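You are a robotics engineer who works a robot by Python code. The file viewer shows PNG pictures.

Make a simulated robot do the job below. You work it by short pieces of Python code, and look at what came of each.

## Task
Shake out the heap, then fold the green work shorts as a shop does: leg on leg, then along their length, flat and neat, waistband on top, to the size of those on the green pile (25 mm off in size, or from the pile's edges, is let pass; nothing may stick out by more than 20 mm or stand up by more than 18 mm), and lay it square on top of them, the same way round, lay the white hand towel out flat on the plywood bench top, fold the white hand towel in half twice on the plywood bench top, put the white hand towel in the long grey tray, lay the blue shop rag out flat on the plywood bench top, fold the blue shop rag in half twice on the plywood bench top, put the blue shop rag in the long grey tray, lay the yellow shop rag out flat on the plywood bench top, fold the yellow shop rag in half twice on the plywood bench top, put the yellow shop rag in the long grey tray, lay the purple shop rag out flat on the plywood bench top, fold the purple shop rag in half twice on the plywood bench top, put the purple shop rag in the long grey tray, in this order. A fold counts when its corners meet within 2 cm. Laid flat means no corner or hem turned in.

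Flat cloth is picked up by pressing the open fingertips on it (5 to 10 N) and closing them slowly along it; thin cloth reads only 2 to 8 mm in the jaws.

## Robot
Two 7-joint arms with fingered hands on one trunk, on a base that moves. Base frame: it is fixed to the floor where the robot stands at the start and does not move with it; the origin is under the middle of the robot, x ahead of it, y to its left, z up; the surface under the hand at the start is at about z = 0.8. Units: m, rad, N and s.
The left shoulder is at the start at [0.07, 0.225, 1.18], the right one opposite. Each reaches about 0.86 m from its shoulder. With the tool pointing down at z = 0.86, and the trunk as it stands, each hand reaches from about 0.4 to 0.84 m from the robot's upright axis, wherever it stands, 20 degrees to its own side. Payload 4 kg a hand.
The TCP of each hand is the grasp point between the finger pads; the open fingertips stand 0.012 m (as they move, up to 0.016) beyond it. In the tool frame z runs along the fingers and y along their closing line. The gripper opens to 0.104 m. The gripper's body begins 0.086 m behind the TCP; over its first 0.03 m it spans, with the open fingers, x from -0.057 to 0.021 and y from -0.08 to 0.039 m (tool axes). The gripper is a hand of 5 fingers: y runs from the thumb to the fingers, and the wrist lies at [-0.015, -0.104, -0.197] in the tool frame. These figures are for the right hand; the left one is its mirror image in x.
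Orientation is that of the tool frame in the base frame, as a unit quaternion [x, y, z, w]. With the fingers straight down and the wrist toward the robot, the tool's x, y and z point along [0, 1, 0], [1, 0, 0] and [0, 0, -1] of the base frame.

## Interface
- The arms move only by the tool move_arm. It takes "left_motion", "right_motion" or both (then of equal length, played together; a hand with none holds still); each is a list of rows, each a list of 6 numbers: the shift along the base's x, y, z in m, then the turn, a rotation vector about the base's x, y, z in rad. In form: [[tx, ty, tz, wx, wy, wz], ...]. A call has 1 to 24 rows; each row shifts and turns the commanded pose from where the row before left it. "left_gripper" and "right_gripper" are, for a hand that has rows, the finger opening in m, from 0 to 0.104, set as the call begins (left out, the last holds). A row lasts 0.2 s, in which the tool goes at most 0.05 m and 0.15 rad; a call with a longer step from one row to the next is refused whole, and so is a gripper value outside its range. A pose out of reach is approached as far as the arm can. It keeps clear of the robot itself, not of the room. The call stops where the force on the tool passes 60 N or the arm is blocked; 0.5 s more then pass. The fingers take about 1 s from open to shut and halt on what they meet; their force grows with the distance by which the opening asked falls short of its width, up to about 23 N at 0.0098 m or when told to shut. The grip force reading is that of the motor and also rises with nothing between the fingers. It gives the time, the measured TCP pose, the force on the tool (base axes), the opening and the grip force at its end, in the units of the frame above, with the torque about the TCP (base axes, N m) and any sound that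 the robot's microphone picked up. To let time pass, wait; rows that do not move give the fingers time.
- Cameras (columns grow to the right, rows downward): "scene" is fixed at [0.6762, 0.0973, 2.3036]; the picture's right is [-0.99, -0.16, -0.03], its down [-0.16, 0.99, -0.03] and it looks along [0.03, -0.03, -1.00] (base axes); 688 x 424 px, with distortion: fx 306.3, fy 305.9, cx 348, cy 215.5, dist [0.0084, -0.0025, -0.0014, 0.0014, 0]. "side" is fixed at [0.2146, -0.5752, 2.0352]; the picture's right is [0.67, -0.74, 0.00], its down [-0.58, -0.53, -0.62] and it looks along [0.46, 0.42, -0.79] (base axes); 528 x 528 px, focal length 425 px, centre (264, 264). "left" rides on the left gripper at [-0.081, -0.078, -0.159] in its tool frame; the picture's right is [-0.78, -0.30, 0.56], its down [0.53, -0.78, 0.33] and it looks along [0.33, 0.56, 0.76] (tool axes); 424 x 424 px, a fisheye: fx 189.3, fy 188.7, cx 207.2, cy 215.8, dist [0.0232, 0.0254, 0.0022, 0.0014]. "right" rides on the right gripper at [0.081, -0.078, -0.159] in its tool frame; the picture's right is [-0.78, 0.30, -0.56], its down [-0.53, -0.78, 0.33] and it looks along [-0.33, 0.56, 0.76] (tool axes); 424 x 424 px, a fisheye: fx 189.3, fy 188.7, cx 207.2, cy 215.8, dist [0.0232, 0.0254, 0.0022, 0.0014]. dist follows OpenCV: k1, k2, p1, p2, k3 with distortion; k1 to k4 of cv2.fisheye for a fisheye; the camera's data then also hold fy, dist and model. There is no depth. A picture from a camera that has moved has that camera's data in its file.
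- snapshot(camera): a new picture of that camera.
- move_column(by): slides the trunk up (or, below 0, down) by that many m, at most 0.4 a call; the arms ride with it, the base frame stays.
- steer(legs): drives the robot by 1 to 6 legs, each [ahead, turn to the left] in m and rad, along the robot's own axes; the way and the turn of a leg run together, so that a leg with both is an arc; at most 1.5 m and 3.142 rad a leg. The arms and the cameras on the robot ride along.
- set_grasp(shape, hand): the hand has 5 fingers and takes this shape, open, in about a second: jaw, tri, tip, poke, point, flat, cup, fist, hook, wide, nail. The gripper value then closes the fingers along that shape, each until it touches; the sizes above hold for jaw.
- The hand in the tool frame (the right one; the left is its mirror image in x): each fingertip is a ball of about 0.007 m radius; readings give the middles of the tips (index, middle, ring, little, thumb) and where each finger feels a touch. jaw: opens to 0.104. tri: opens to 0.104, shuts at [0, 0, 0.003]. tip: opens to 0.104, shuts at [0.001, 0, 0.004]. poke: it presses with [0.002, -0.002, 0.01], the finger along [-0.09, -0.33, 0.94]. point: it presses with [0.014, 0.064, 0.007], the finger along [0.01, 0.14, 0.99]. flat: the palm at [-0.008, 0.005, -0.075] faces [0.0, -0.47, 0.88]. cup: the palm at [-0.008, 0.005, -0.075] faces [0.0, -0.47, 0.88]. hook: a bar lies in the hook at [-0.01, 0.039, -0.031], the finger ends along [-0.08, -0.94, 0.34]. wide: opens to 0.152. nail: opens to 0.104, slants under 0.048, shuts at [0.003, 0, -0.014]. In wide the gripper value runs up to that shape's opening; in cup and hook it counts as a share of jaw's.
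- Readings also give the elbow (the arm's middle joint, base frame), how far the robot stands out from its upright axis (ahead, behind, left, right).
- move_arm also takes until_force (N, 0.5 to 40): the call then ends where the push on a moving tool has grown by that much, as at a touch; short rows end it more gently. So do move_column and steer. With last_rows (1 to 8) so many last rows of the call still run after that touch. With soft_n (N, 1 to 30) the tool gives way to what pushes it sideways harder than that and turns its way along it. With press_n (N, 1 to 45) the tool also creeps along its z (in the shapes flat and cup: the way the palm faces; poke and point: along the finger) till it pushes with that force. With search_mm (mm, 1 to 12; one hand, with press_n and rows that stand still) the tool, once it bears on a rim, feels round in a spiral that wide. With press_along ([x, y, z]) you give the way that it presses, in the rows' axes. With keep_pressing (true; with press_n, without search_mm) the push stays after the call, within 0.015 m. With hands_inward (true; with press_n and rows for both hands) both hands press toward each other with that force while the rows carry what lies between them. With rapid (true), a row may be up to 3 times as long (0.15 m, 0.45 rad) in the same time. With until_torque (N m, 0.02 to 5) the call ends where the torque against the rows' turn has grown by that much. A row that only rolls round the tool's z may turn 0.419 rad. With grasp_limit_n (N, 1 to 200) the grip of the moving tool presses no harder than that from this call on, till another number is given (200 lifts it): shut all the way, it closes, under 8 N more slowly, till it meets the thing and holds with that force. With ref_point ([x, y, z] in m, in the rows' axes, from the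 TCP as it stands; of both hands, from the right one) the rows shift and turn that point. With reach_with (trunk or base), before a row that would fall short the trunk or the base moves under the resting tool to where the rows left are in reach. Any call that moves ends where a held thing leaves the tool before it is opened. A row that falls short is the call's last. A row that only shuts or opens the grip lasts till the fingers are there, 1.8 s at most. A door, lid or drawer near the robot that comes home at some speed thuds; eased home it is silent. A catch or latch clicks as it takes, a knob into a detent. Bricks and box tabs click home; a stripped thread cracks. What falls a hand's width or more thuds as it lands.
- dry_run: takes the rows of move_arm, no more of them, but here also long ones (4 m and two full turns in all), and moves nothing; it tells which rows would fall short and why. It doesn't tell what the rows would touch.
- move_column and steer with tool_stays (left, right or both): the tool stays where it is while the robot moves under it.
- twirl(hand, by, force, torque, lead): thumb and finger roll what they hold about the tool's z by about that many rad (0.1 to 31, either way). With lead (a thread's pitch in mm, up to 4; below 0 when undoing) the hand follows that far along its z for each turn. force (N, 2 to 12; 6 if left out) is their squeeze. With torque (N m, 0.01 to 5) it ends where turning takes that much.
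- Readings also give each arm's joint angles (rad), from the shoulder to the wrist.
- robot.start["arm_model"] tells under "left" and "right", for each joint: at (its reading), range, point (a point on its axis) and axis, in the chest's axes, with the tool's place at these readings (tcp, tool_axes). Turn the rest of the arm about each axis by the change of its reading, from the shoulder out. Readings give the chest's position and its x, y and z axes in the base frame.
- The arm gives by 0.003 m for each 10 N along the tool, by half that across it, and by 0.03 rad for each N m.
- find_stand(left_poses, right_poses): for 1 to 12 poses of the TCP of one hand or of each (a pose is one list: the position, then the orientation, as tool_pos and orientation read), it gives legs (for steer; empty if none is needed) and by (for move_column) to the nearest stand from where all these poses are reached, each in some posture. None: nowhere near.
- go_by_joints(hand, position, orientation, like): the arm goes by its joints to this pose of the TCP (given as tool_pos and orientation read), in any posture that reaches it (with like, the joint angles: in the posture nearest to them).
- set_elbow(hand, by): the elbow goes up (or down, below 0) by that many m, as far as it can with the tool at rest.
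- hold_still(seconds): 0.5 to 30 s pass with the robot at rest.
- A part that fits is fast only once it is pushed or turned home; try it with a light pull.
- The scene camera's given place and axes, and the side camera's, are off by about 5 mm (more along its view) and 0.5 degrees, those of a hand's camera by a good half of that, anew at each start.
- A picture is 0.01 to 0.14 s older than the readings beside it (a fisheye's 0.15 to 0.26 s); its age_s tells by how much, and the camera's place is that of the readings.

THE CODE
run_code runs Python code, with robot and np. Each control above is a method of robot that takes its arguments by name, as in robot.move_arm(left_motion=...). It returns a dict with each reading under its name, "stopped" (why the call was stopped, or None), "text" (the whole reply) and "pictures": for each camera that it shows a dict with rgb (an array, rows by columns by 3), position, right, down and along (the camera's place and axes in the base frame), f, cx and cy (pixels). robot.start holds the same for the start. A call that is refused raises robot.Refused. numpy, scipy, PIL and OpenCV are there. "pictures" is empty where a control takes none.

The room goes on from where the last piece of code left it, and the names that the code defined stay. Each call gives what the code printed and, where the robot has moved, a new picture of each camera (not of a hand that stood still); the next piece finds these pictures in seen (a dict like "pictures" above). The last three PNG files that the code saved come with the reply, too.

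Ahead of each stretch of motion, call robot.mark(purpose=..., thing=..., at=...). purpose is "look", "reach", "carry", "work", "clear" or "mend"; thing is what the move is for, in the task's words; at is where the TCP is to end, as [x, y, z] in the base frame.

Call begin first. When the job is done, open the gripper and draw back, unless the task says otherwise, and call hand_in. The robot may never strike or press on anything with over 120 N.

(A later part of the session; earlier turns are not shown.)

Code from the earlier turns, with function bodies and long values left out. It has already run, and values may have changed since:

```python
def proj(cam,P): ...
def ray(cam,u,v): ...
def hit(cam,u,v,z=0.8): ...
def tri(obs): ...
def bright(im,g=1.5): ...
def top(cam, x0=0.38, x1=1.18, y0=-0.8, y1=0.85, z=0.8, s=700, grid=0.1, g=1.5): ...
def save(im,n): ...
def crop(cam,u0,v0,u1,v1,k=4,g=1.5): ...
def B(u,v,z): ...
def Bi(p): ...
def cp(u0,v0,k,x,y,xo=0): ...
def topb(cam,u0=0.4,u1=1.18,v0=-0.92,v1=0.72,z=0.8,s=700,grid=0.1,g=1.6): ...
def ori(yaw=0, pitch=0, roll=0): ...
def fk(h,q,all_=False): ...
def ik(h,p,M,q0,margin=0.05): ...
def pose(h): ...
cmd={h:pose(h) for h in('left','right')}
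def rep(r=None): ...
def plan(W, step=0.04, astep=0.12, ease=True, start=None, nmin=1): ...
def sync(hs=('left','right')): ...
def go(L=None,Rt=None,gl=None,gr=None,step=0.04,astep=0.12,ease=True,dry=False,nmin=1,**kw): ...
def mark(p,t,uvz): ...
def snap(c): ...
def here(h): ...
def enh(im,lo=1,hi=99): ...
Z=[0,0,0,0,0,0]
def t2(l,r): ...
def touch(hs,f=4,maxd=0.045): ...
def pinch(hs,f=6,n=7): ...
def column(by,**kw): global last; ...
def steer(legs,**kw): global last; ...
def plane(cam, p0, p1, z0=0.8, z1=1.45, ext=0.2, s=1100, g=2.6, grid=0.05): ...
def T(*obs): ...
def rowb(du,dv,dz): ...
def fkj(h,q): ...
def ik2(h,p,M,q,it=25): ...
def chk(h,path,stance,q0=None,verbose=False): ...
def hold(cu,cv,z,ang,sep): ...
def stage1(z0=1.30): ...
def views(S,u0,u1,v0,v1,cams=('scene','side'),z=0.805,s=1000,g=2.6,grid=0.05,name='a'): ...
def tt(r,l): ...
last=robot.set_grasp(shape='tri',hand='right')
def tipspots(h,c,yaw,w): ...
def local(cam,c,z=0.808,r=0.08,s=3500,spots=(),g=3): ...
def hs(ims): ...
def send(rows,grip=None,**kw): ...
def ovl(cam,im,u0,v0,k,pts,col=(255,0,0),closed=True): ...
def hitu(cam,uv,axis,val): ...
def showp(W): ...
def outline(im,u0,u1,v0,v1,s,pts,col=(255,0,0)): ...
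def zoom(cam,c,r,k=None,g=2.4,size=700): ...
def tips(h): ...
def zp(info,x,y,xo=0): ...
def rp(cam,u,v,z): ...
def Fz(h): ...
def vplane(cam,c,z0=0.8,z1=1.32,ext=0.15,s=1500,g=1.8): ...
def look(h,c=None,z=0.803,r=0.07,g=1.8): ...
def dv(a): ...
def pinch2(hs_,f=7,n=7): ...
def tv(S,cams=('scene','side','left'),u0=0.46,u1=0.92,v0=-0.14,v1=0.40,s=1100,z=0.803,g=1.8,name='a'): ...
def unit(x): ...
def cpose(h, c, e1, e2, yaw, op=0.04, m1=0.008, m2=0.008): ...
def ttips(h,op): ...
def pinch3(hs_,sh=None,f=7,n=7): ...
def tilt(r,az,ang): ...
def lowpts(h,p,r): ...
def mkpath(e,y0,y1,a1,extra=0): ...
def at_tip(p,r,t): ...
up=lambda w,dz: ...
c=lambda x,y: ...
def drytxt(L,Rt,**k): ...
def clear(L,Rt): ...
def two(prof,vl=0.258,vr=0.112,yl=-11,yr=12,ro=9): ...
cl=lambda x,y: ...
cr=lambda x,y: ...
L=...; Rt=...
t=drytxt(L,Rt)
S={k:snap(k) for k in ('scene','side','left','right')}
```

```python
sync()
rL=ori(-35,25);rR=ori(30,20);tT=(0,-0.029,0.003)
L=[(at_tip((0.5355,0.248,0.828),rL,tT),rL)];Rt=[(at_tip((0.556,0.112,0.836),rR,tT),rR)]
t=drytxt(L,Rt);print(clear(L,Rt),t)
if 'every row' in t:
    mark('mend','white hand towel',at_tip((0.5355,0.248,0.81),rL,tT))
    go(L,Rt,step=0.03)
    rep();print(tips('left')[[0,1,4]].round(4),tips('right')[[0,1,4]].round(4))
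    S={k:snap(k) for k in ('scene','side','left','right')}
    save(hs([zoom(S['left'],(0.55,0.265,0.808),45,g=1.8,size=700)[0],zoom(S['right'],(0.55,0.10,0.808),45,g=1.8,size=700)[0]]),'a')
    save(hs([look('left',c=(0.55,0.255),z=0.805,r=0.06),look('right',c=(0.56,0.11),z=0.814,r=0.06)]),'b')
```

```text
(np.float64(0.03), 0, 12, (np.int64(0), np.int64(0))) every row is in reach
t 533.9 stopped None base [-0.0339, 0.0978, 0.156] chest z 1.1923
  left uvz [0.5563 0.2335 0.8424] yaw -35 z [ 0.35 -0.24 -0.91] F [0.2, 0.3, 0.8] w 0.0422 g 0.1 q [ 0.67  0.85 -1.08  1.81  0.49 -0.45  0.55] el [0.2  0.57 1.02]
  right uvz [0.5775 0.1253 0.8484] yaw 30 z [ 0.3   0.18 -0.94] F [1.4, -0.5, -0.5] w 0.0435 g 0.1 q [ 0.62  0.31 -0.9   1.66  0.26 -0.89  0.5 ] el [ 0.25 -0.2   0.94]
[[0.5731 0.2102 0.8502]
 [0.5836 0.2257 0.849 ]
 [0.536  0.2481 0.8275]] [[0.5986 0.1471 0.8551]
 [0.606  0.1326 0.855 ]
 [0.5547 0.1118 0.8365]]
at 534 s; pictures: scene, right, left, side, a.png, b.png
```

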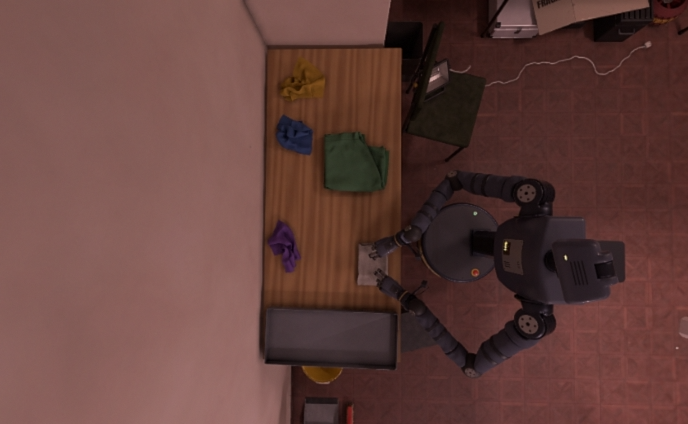

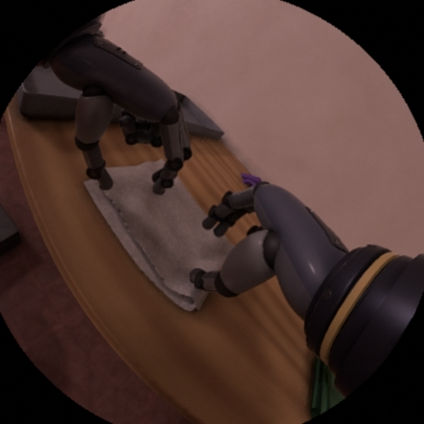

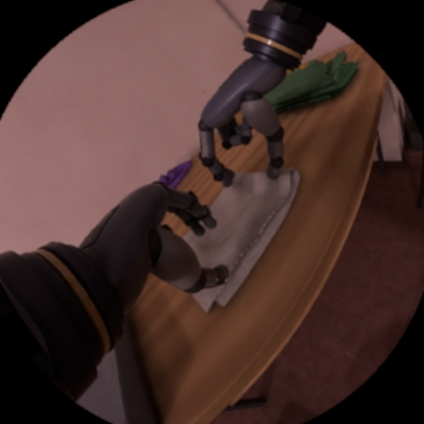

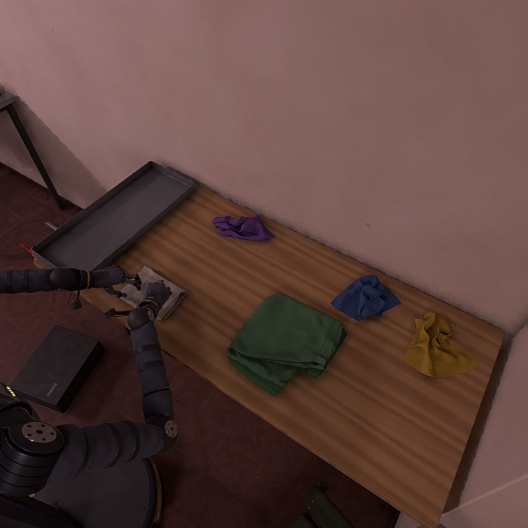

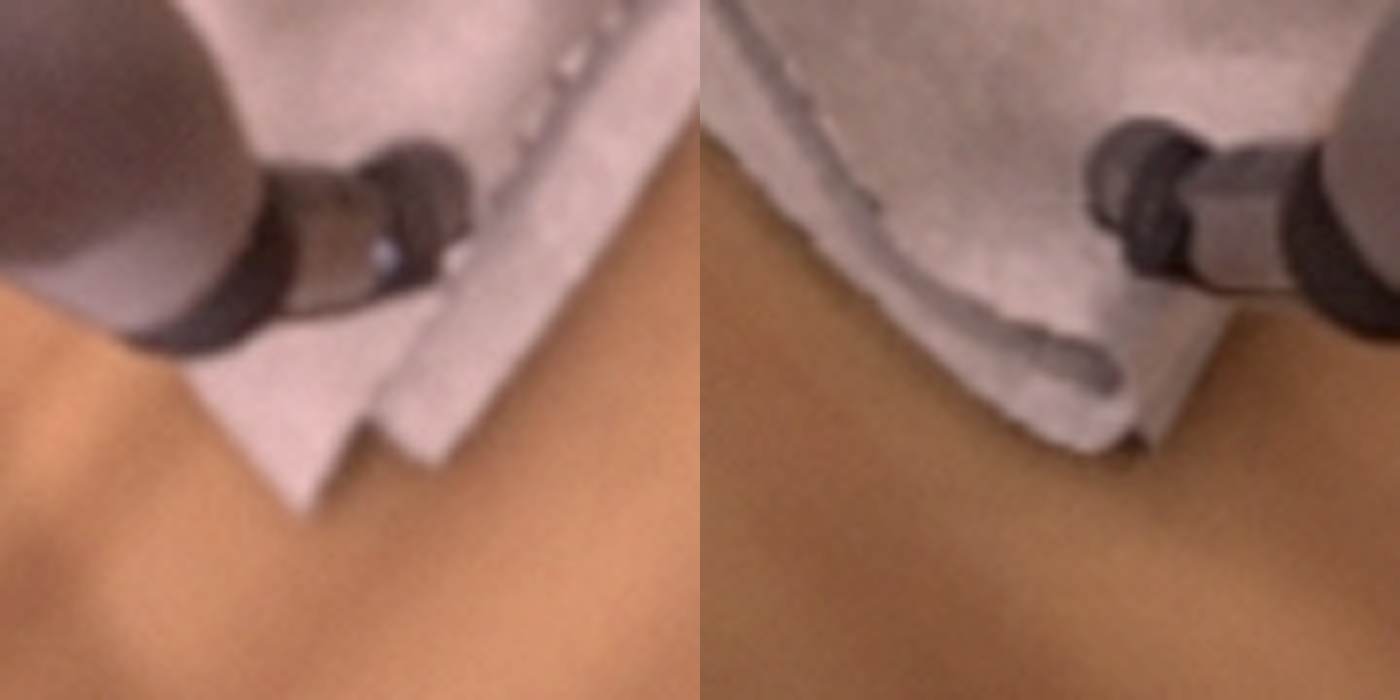

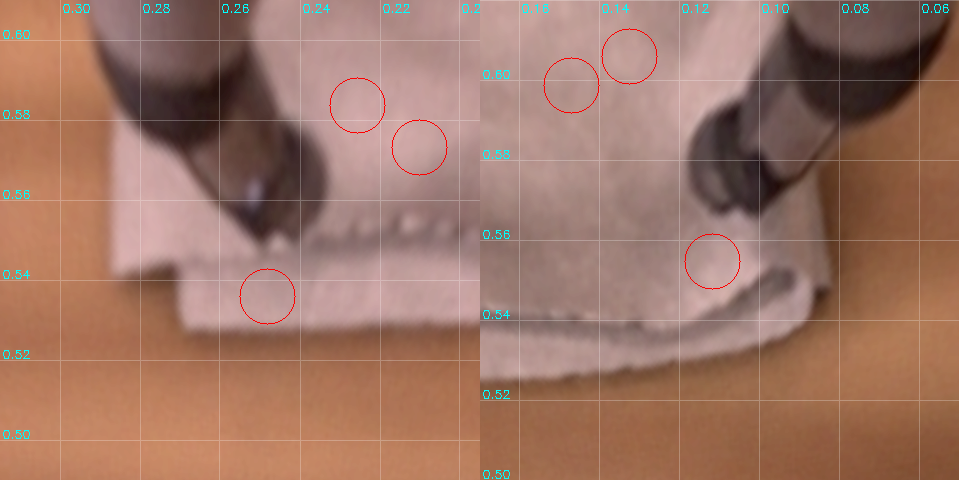

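```python
sync()
go([(at_tip((0.5355,0.248,0.8135),rL,tT),rL)],[(at_tip((0.554,0.118,0.824),rR,tT),rR)],step=0.012)
send({'left':[[0,0,-0.002,0,0,0]]*5},until_force=3)
print(last['stopped'],tips('left')[4].round(4),last['left_contact_force'])
send({'right':[[0,0,-0.002,0,0,0]]*7},until_force=1.5)
print(last['stopped'],tips('right')[4].round(4),last['right_contact_force'],last['left_contact_force'])
sync(['right'])
send({'right':[rowb(-0.0004,-0.0045,0)]*4})
rep();print(tips('left')[4].round(4),tips('right')[4].round(4))
S={k:snap(k) for k in ('scene','side','left','right')}
save(hs([zoom(S['left'],(0.55,0.265,0.808),45,g=1.8,size=700)[0],zoom(S['right'],(0.55,0.10,0.808),45,g=1.8,size=700)[0]]),'a')
tv(S,cams=('scene','left','right'),u0=0.50,u1=0.72,v0=0.05,v1=0.32,s=2300,name='b',z=0.807)
```

```text
stopped in row 4 (left hand): the force on the tool changed by as much as was asked; the commanded pose now lies on the row's line, as far along as the tool got [0.5362 0.248  0.8128] [0.0, -0.9, 2.3]
stopped in row 7 (right hand): the force on the tool changed by as much as was asked; the commanded pose now lies on the row's line, as far along as the tool got [0.5537 0.1173 0.8149] [0.2, -0.1, 1.4] [0.3, -0.2, 1.7]
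t 539.4 stopped None base [-0.0339, 0.0978, 0.156] chest z 1.1931
  left uvz [0.5552 0.2328 0.8274] yaw -35 z [ 0.35 -0.24 -0.91] F [-0.2, -0.5, 1.9] w 0.0397 g 0.0 q [ 0.64  0.83 -1.07  1.78  0.46 -0.43  0.56] el [0.2  0.56 1.01]
  right uvz [0.5756 0.1127 0.8275] yaw 30 z [ 0.29  0.17 -0.94] F [0.4, -0.1, 0.7] w 0.0434 g 0.0 q [ 0.58  0.34 -0.9   1.64  0.25 -0.83  0.49] el [ 0.24 -0.21  0.93]
[0.5352 0.2467 0.8114] [0.5527 0.0993 0.8156]
at 539 s; pictures: scene, right, left, side, a.png, b.png
```

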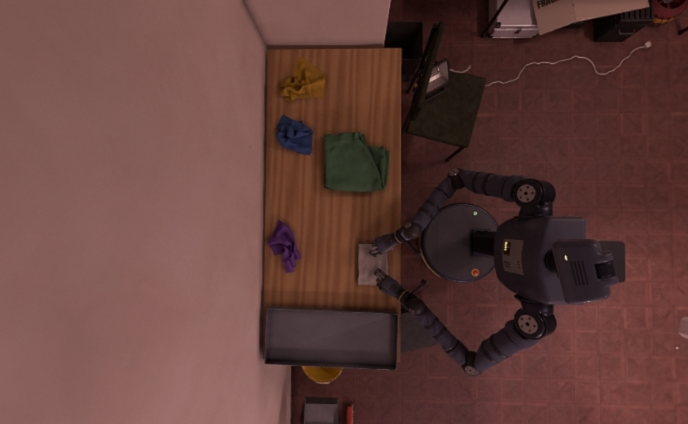

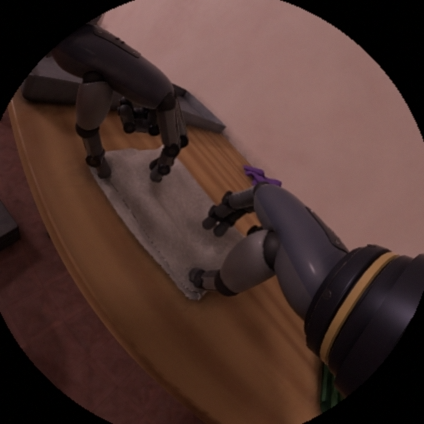

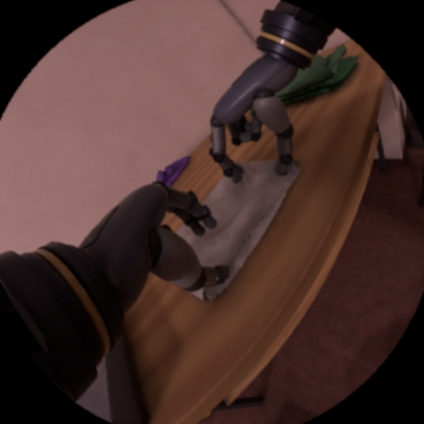

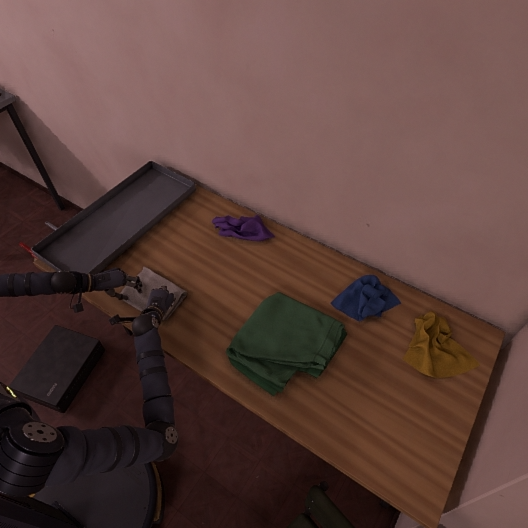

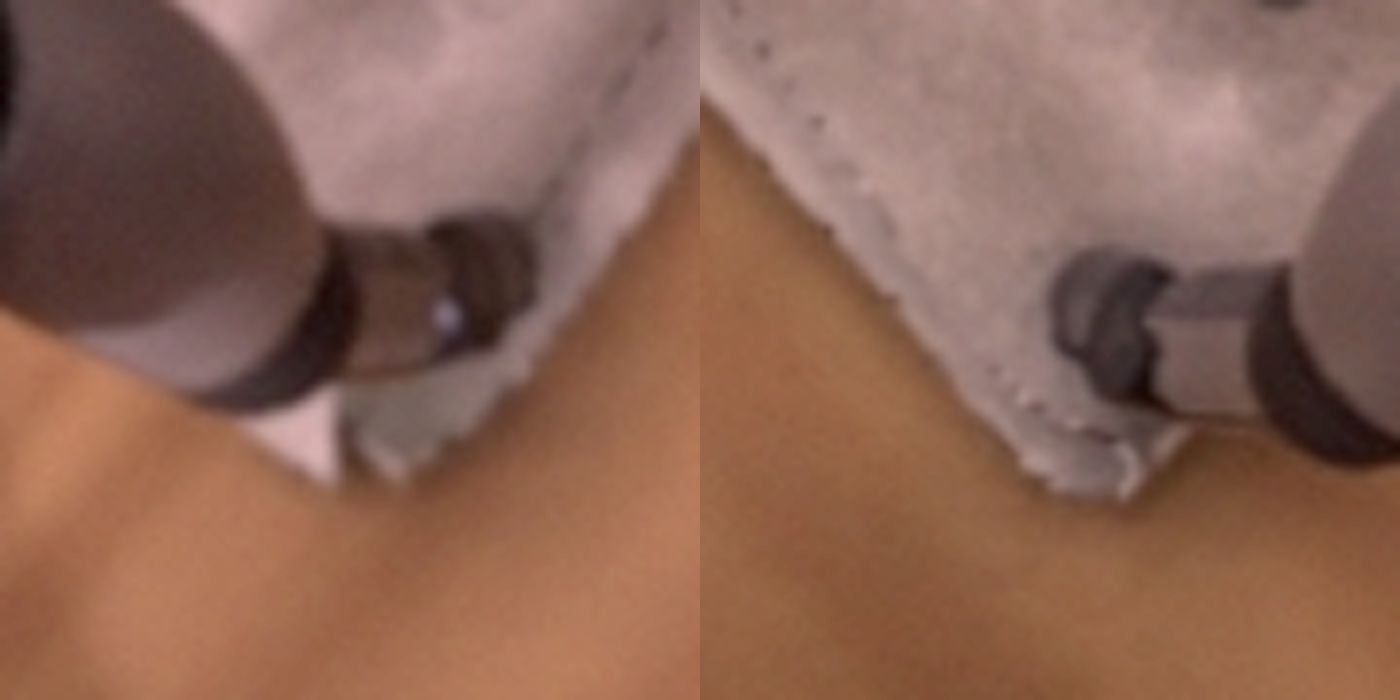

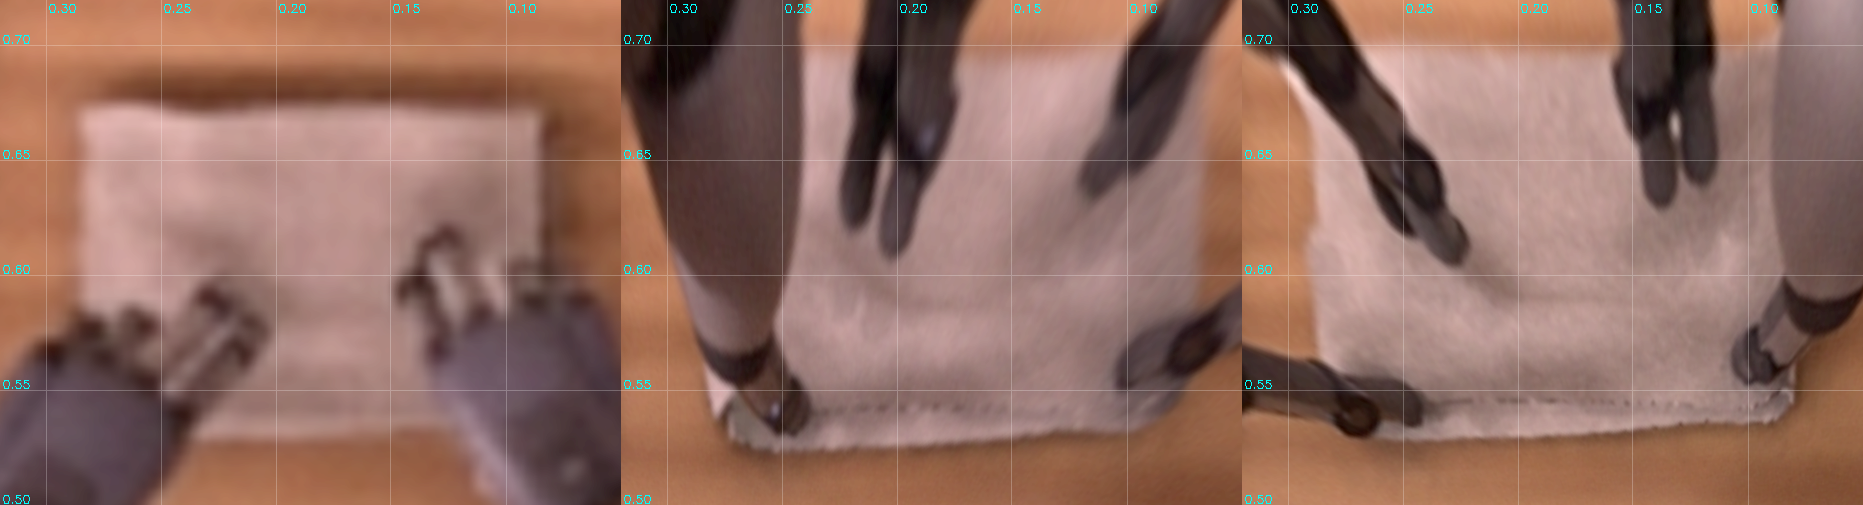

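```python
sync()
pl=Bi(cmd['left'][0]);pr=Bi(cmd['right'][0])
rL=ori(-12,-8,-9);rR=ori(12,-8,9);tF=(0,0.029,0.004)
L=[((pl[0],pl[1],0.852),None),(at_tip((0.652,0.245,0.843),rL,tF),rL)];Rt=[((pr[0],pr[1],0.852),None),(at_tip((0.652,0.112,0.843),rR,tF),rR)]
t=drytxt(L,Rt);print(clear(L,Rt),t)
if 'every row' in t and clear(L,Rt)[0]>0.008:
    mark('mend','white hand towel',at_tip((0.666,0.245,0.82),rL,tF))
    go(L,Rt,step=0.03)
    rep();print(tips('left')[[0,1,4]].round(4),tips('right')[[0,1,4]].round(4))
    S={k:snap(k) for k in ('scene','side','left','right')};S0=S
    tv(S,cams=('scene','left','right'),u0=0.50,u1=0.72,v0=0.05,v1=0.32,s=2300,name='b',z=0.81)
```

```text
(np.float64(0.015), 13, 14, (np.int64(0), np.int64(0))) every row is in reach
t 541.5 stopped None base [-0.0339, 0.0978, 0.156] chest z 1.1931
  left uvz [0.6251 0.2518 0.8495] yaw -12 z [-0.17 -0.12 -0.98] F [0.0, 0.7, 0.5] w 0.0422 g 0.0 q [ 1.03  0.55 -1.09  1.33  0.98 -1.1   0.53] el [0.3  0.49 1.05]
  right uvz [0.6238 0.1061 0.8497] yaw 12 z [-0.17  0.13 -0.98] F [0.5, -0.4, 0.4] w 0.0437 g 0.0 q [ 0.89  0.1  -0.78  1.2   0.53 -1.31  0.55] el [ 0.32 -0.14  0.99]
[[0.6496 0.2365 0.8426]
 [0.6521 0.2547 0.839 ]
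 [0.5968 0.2563 0.8502]] [[0.6504 0.1205 0.843 ]
 [0.6525 0.1046 0.8409]
 [0.5926 0.0994 0.8515]]
at 542 s; pictures: scene, right, left, side, b.png
```

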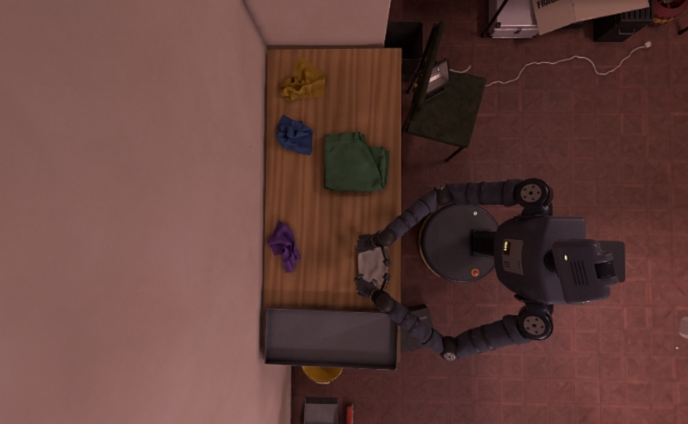

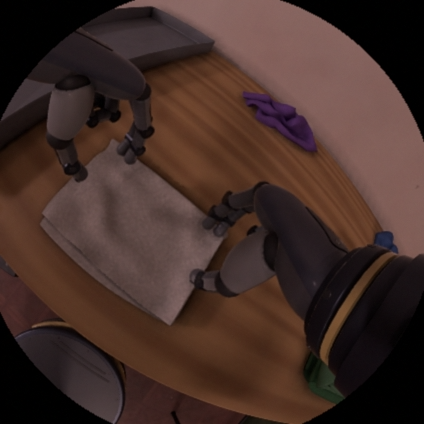

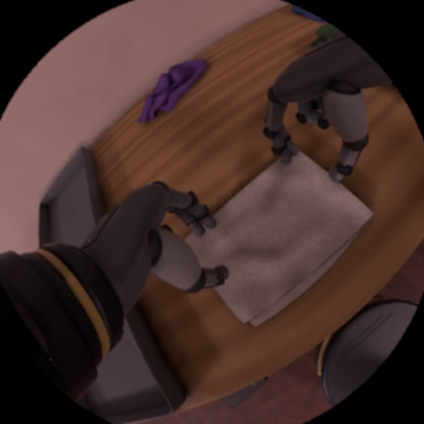

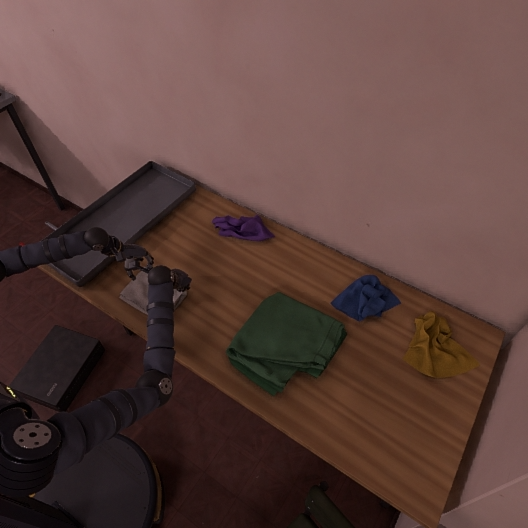

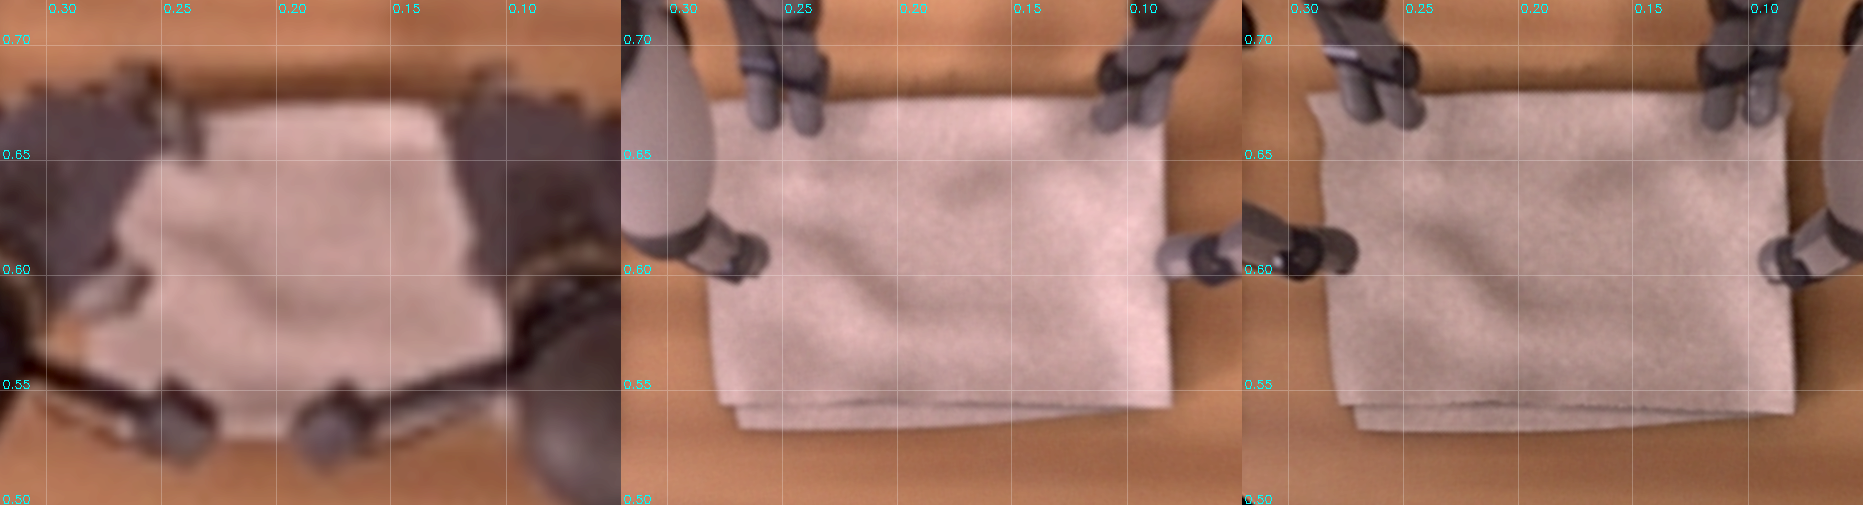

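```python
sync()
pl=Bi(cmd['left'][0]);pr=Bi(cmd['right'][0])
def seq(p,dz): return [((p[0]-0.002,p[1],p[2]+dz),None),((p[0]+0.005,p[1],p[2]+dz),None),((p[0]+0.012,p[1],p[2]+dz),None),((p[0]+0.014,p[1],p[2]),None)]
go(seq(pl,-0.0210),seq(pr,-0.0225),step=0.008)
rep()
S={k:snap(k) for k in ('scene','side','left','right')}
tv(S,cams=('scene','left','right'),u0=0.50,u1=0.72,v0=0.05,v1=0.32,s=2300,name='b',z=0.81)
```

```text
t 543.8 stopped None base [-0.0339, 0.0978, 0.156] chest z 1.1929
  left uvz [0.6404 0.2512 0.8496] yaw -12 z [-0.16 -0.12 -0.98] F [0.5, -0.9, 0.4] w 0.0422 g 0.0 q [ 1.06  0.52 -1.11  1.26  1.   -1.08  0.5 ] el [0.31 0.48 1.06]
  right uvz [0.639  0.1068 0.8511] yaw 12 z [-0.17  0.12 -0.98] F [0.2, 0.9, 0.0] w 0.0437 g 0.1 q [ 0.92  0.07 -0.77  1.12  0.54 -1.28  0.51] el [ 0.32 -0.13  1.  ]
at 544 s; pictures: scene, right, left, side, b.png
```

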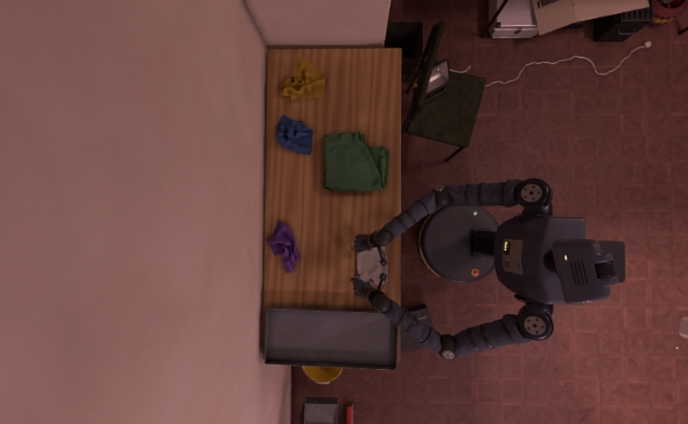

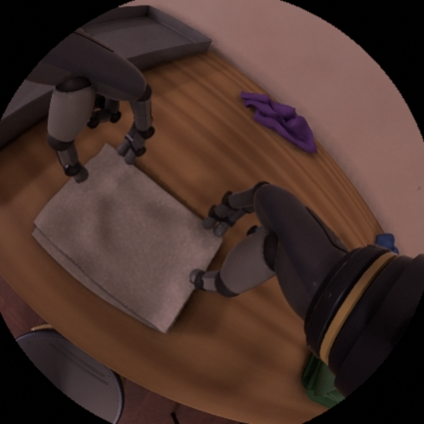

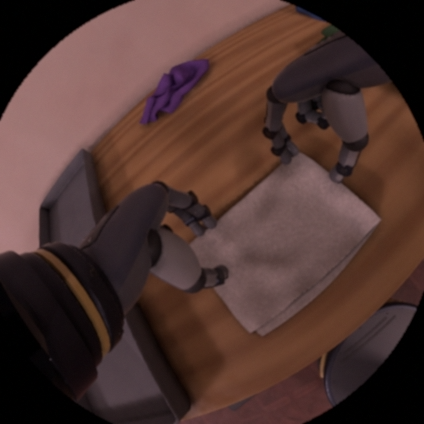

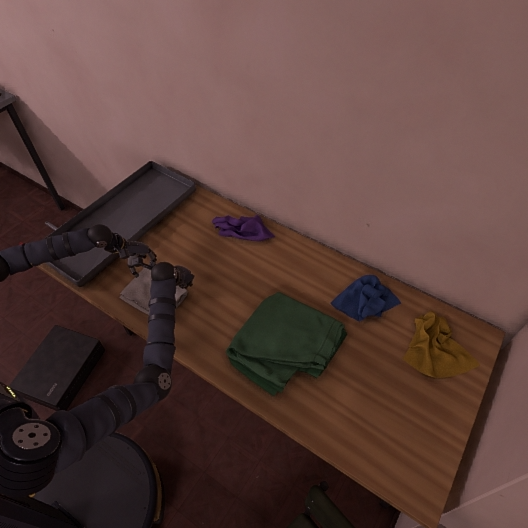

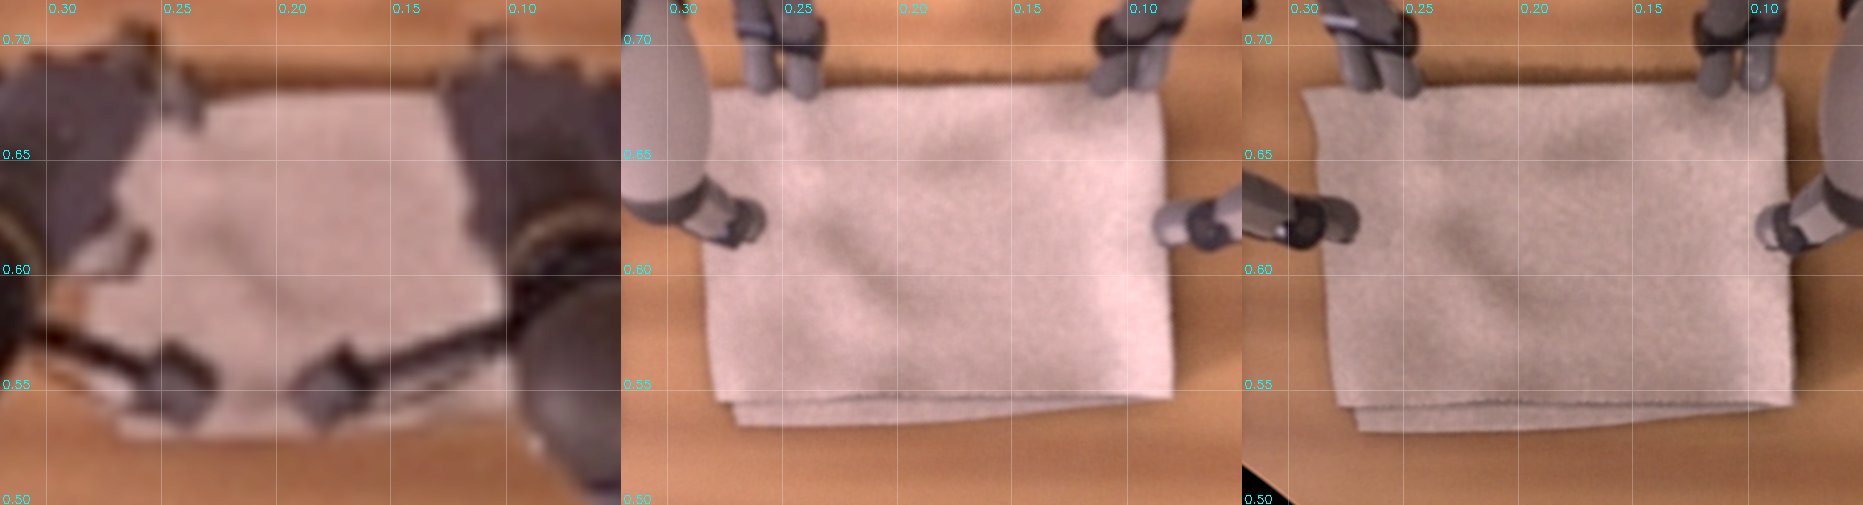

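```python
sync()
rL=ori(-35,25)
pre=[(at_tip((0.545,0.246,0.845),rL,tT),rL),(at_tip((0.534,0.246,0.826),rL,tT),rL),(at_tip((0.534,0.246,0.8105),rL,tT),rL)]
st_=[(0.543,0.8108),(0.549,0.8135),(0.558,0.8185),(0.60,0.8195),(0.664,0.8195),(0.672,0.835),(0.66,0.85)]
L=[(at_tip((u,0.247,z),rL,tT),rL) for u,z in st_]
pr=Bi(cmd['right'][0])
print(clear(pre+L,[(tuple(pr),None)]*len(pre+L)),drytxt(pre+L,None))
mark('mend','white hand towel',L[-3][0])
go(pre,None,step=0.02)
print(tips('left')[4].round(4),last['left_contact_force'])
go(L[:3],None,step=0.006)
S={k:snap(k) for k in ('scene','side','left','right')}
tv(S,cams=('scene','left','right'),u0=0.50,u1=0.72,v0=0.05,v1=0.32,s=2300,name='b',z=0.81)
```

```text
(np.float64(0.013), 0, 23, (np.int64(0), np.int64(0))) every row is in reach
[0.5328 0.2462 0.8113] [0.5, 0.7, 0.2]
at 548 s; pictures: scene, left, side, b.png
```

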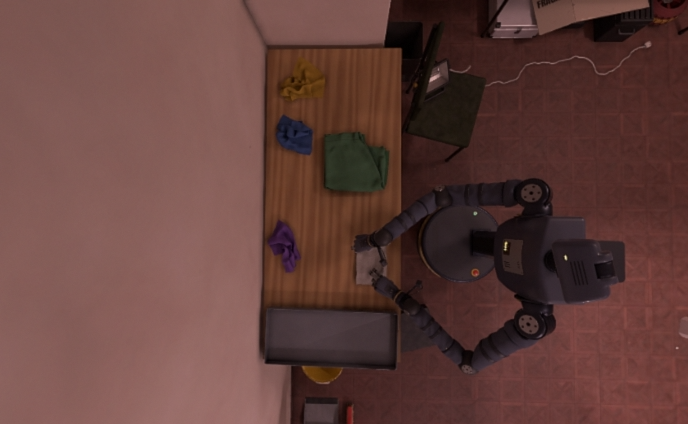

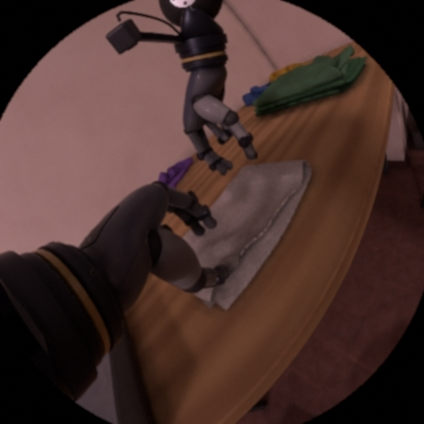

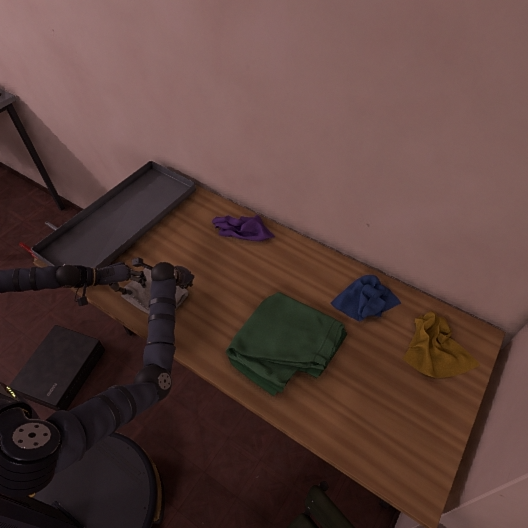

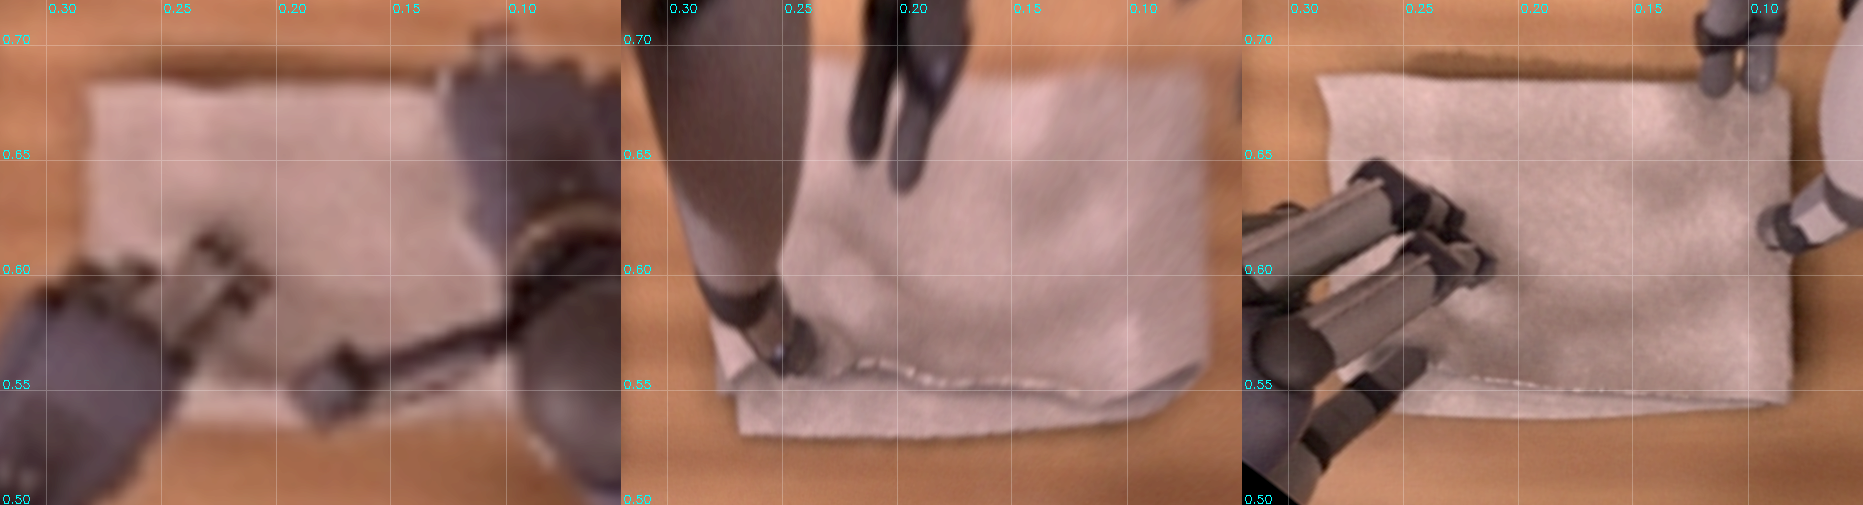

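```python
save(hs([zoom(S['left'],(0.555,0.265,0.808),32,g=1.8,size=750)[0],look('left',c=(0.555,0.255),z=0.805,r=0.045)]),'a')
print(tips('left')[4].round(4),Bi(S['left']['position']))
```

```text
[0.556  0.2454 0.8185] [0.41750599 0.24637521 0.945     ]
at 548 s; pictures: a.png
```

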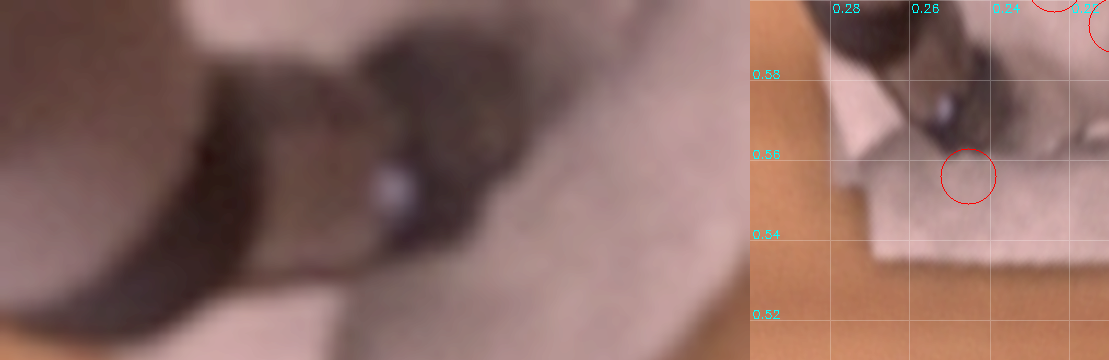

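```python
sync(['left'])
go([(at_tip((0.548,0.247,0.826),rL,tT),rL),(at_tip((0.540,0.250,0.822),rL,tT),rL),(at_tip((0.5395,0.250,0.8135),rL,tT),rL)],None,step=0.012)
send({'left':[[0,0,-0.002,0,0,0]]*4},until_force=2.2)
print(last['stopped'],tips('left')[4].round(4),last['left_contact_force'])
sync(['left'])
send({'left':[rowb(0.004,0.0012,-0.0004),rowb(0.004,0.0012,0),rowb(0.0035,0.001,0.0003),Z,rowb(0,0,0.008),rowb(0,0,0.014)]})
print(tips('left')[4].round(4))
S={k:snap(k) for k in ('scene','side','left','right')}
tv(S,cams=('scene','left','right'),u0=0.50,u1=0.72,v0=0.05,v1=0.32,s=2300,name='b',z=0.808)
save(look('left',c=(0.56,0.255),z=0.805,r=0.045),'a')
```

```text
stopped in row 3 (left hand): the force on the tool changed by as much as was asked; the commanded pose now lies on the row's line, as far along as the tool got [0.5417 0.251  0.8111] [0.4, -0.4, 0.9]
[0.5505 0.2552 0.8337]
at 552 s; pictures: scene, left, side, b.png, a.png
```

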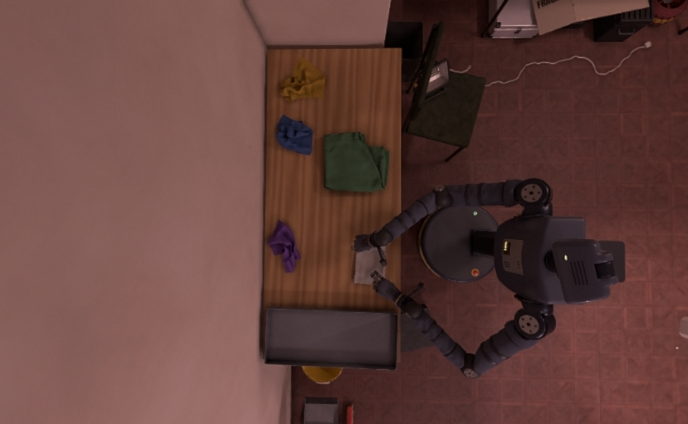

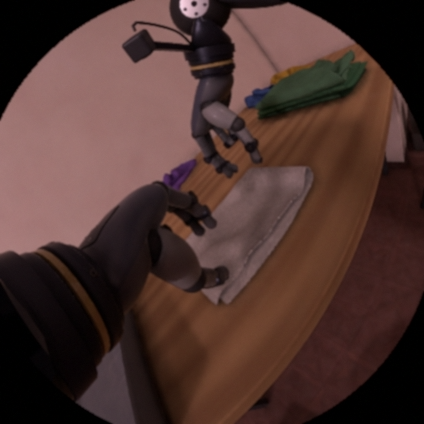

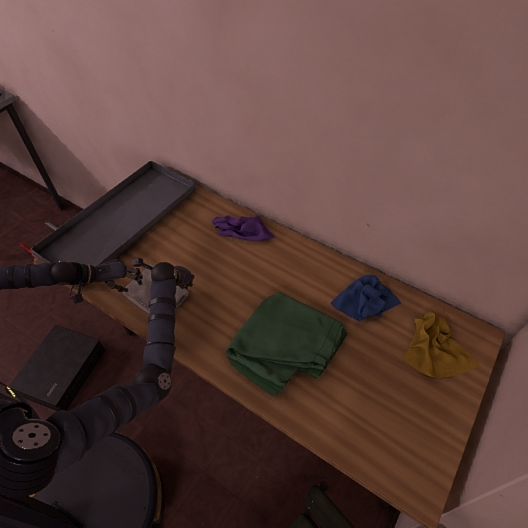

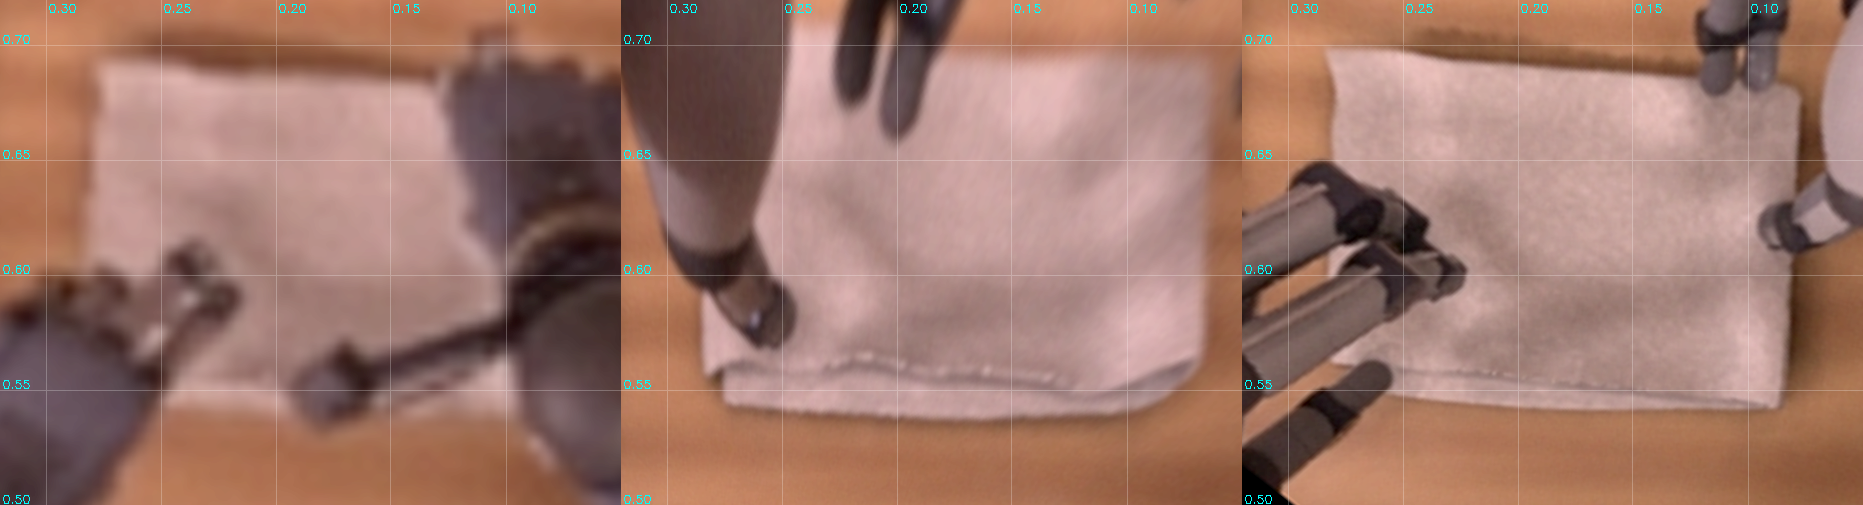

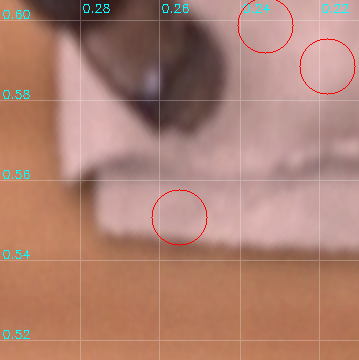

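```python
sync()
rV=ori(-62,34)
L=[((0.64,0.305,0.85),rV)]
print(lowpts('left',*L[0]),drytxt(L,None))
mark('look','white hand towel',L[0][0])
go(L,None,step=0.03)
S={k:snap(k) for k in ('scene','side','left','right')}
print(Bi(S['left']['position']))
im,info=zoom(S['left'],(0.565,0.275,0.806),34,g=1.7,size=760)
save(hs([im,local(S['left'],(0.565,0.27),z=0.804,r=0.045,spots=[],g=1.7,s=8400)]),'a');print(info)
```

```text
{'tip': [0.643, 0.3, 0.841], 'thk': [0.611, 0.359, 0.851], 'thb': [0.588, 0.402, 0.879], 'fk': [0.637, 0.293, 0.917], 'fk2': [0.655, 0.302, 0.917], 'lit': [0.676, 0.343, 0.911], 'body1': [0.637, 0.433, 0.877], 'body2': [0.568, 0.396, 0.877], 'cam': [0.496, 0.403, 0.938], 'wr': [0.561, 0.485, 0.955]} every row is in reach
[0.49694345 0.40326594 0.9381    ]
(267, 209, 11.176470588235293)
at 554 s; pictures: scene, left, side, a.png
```

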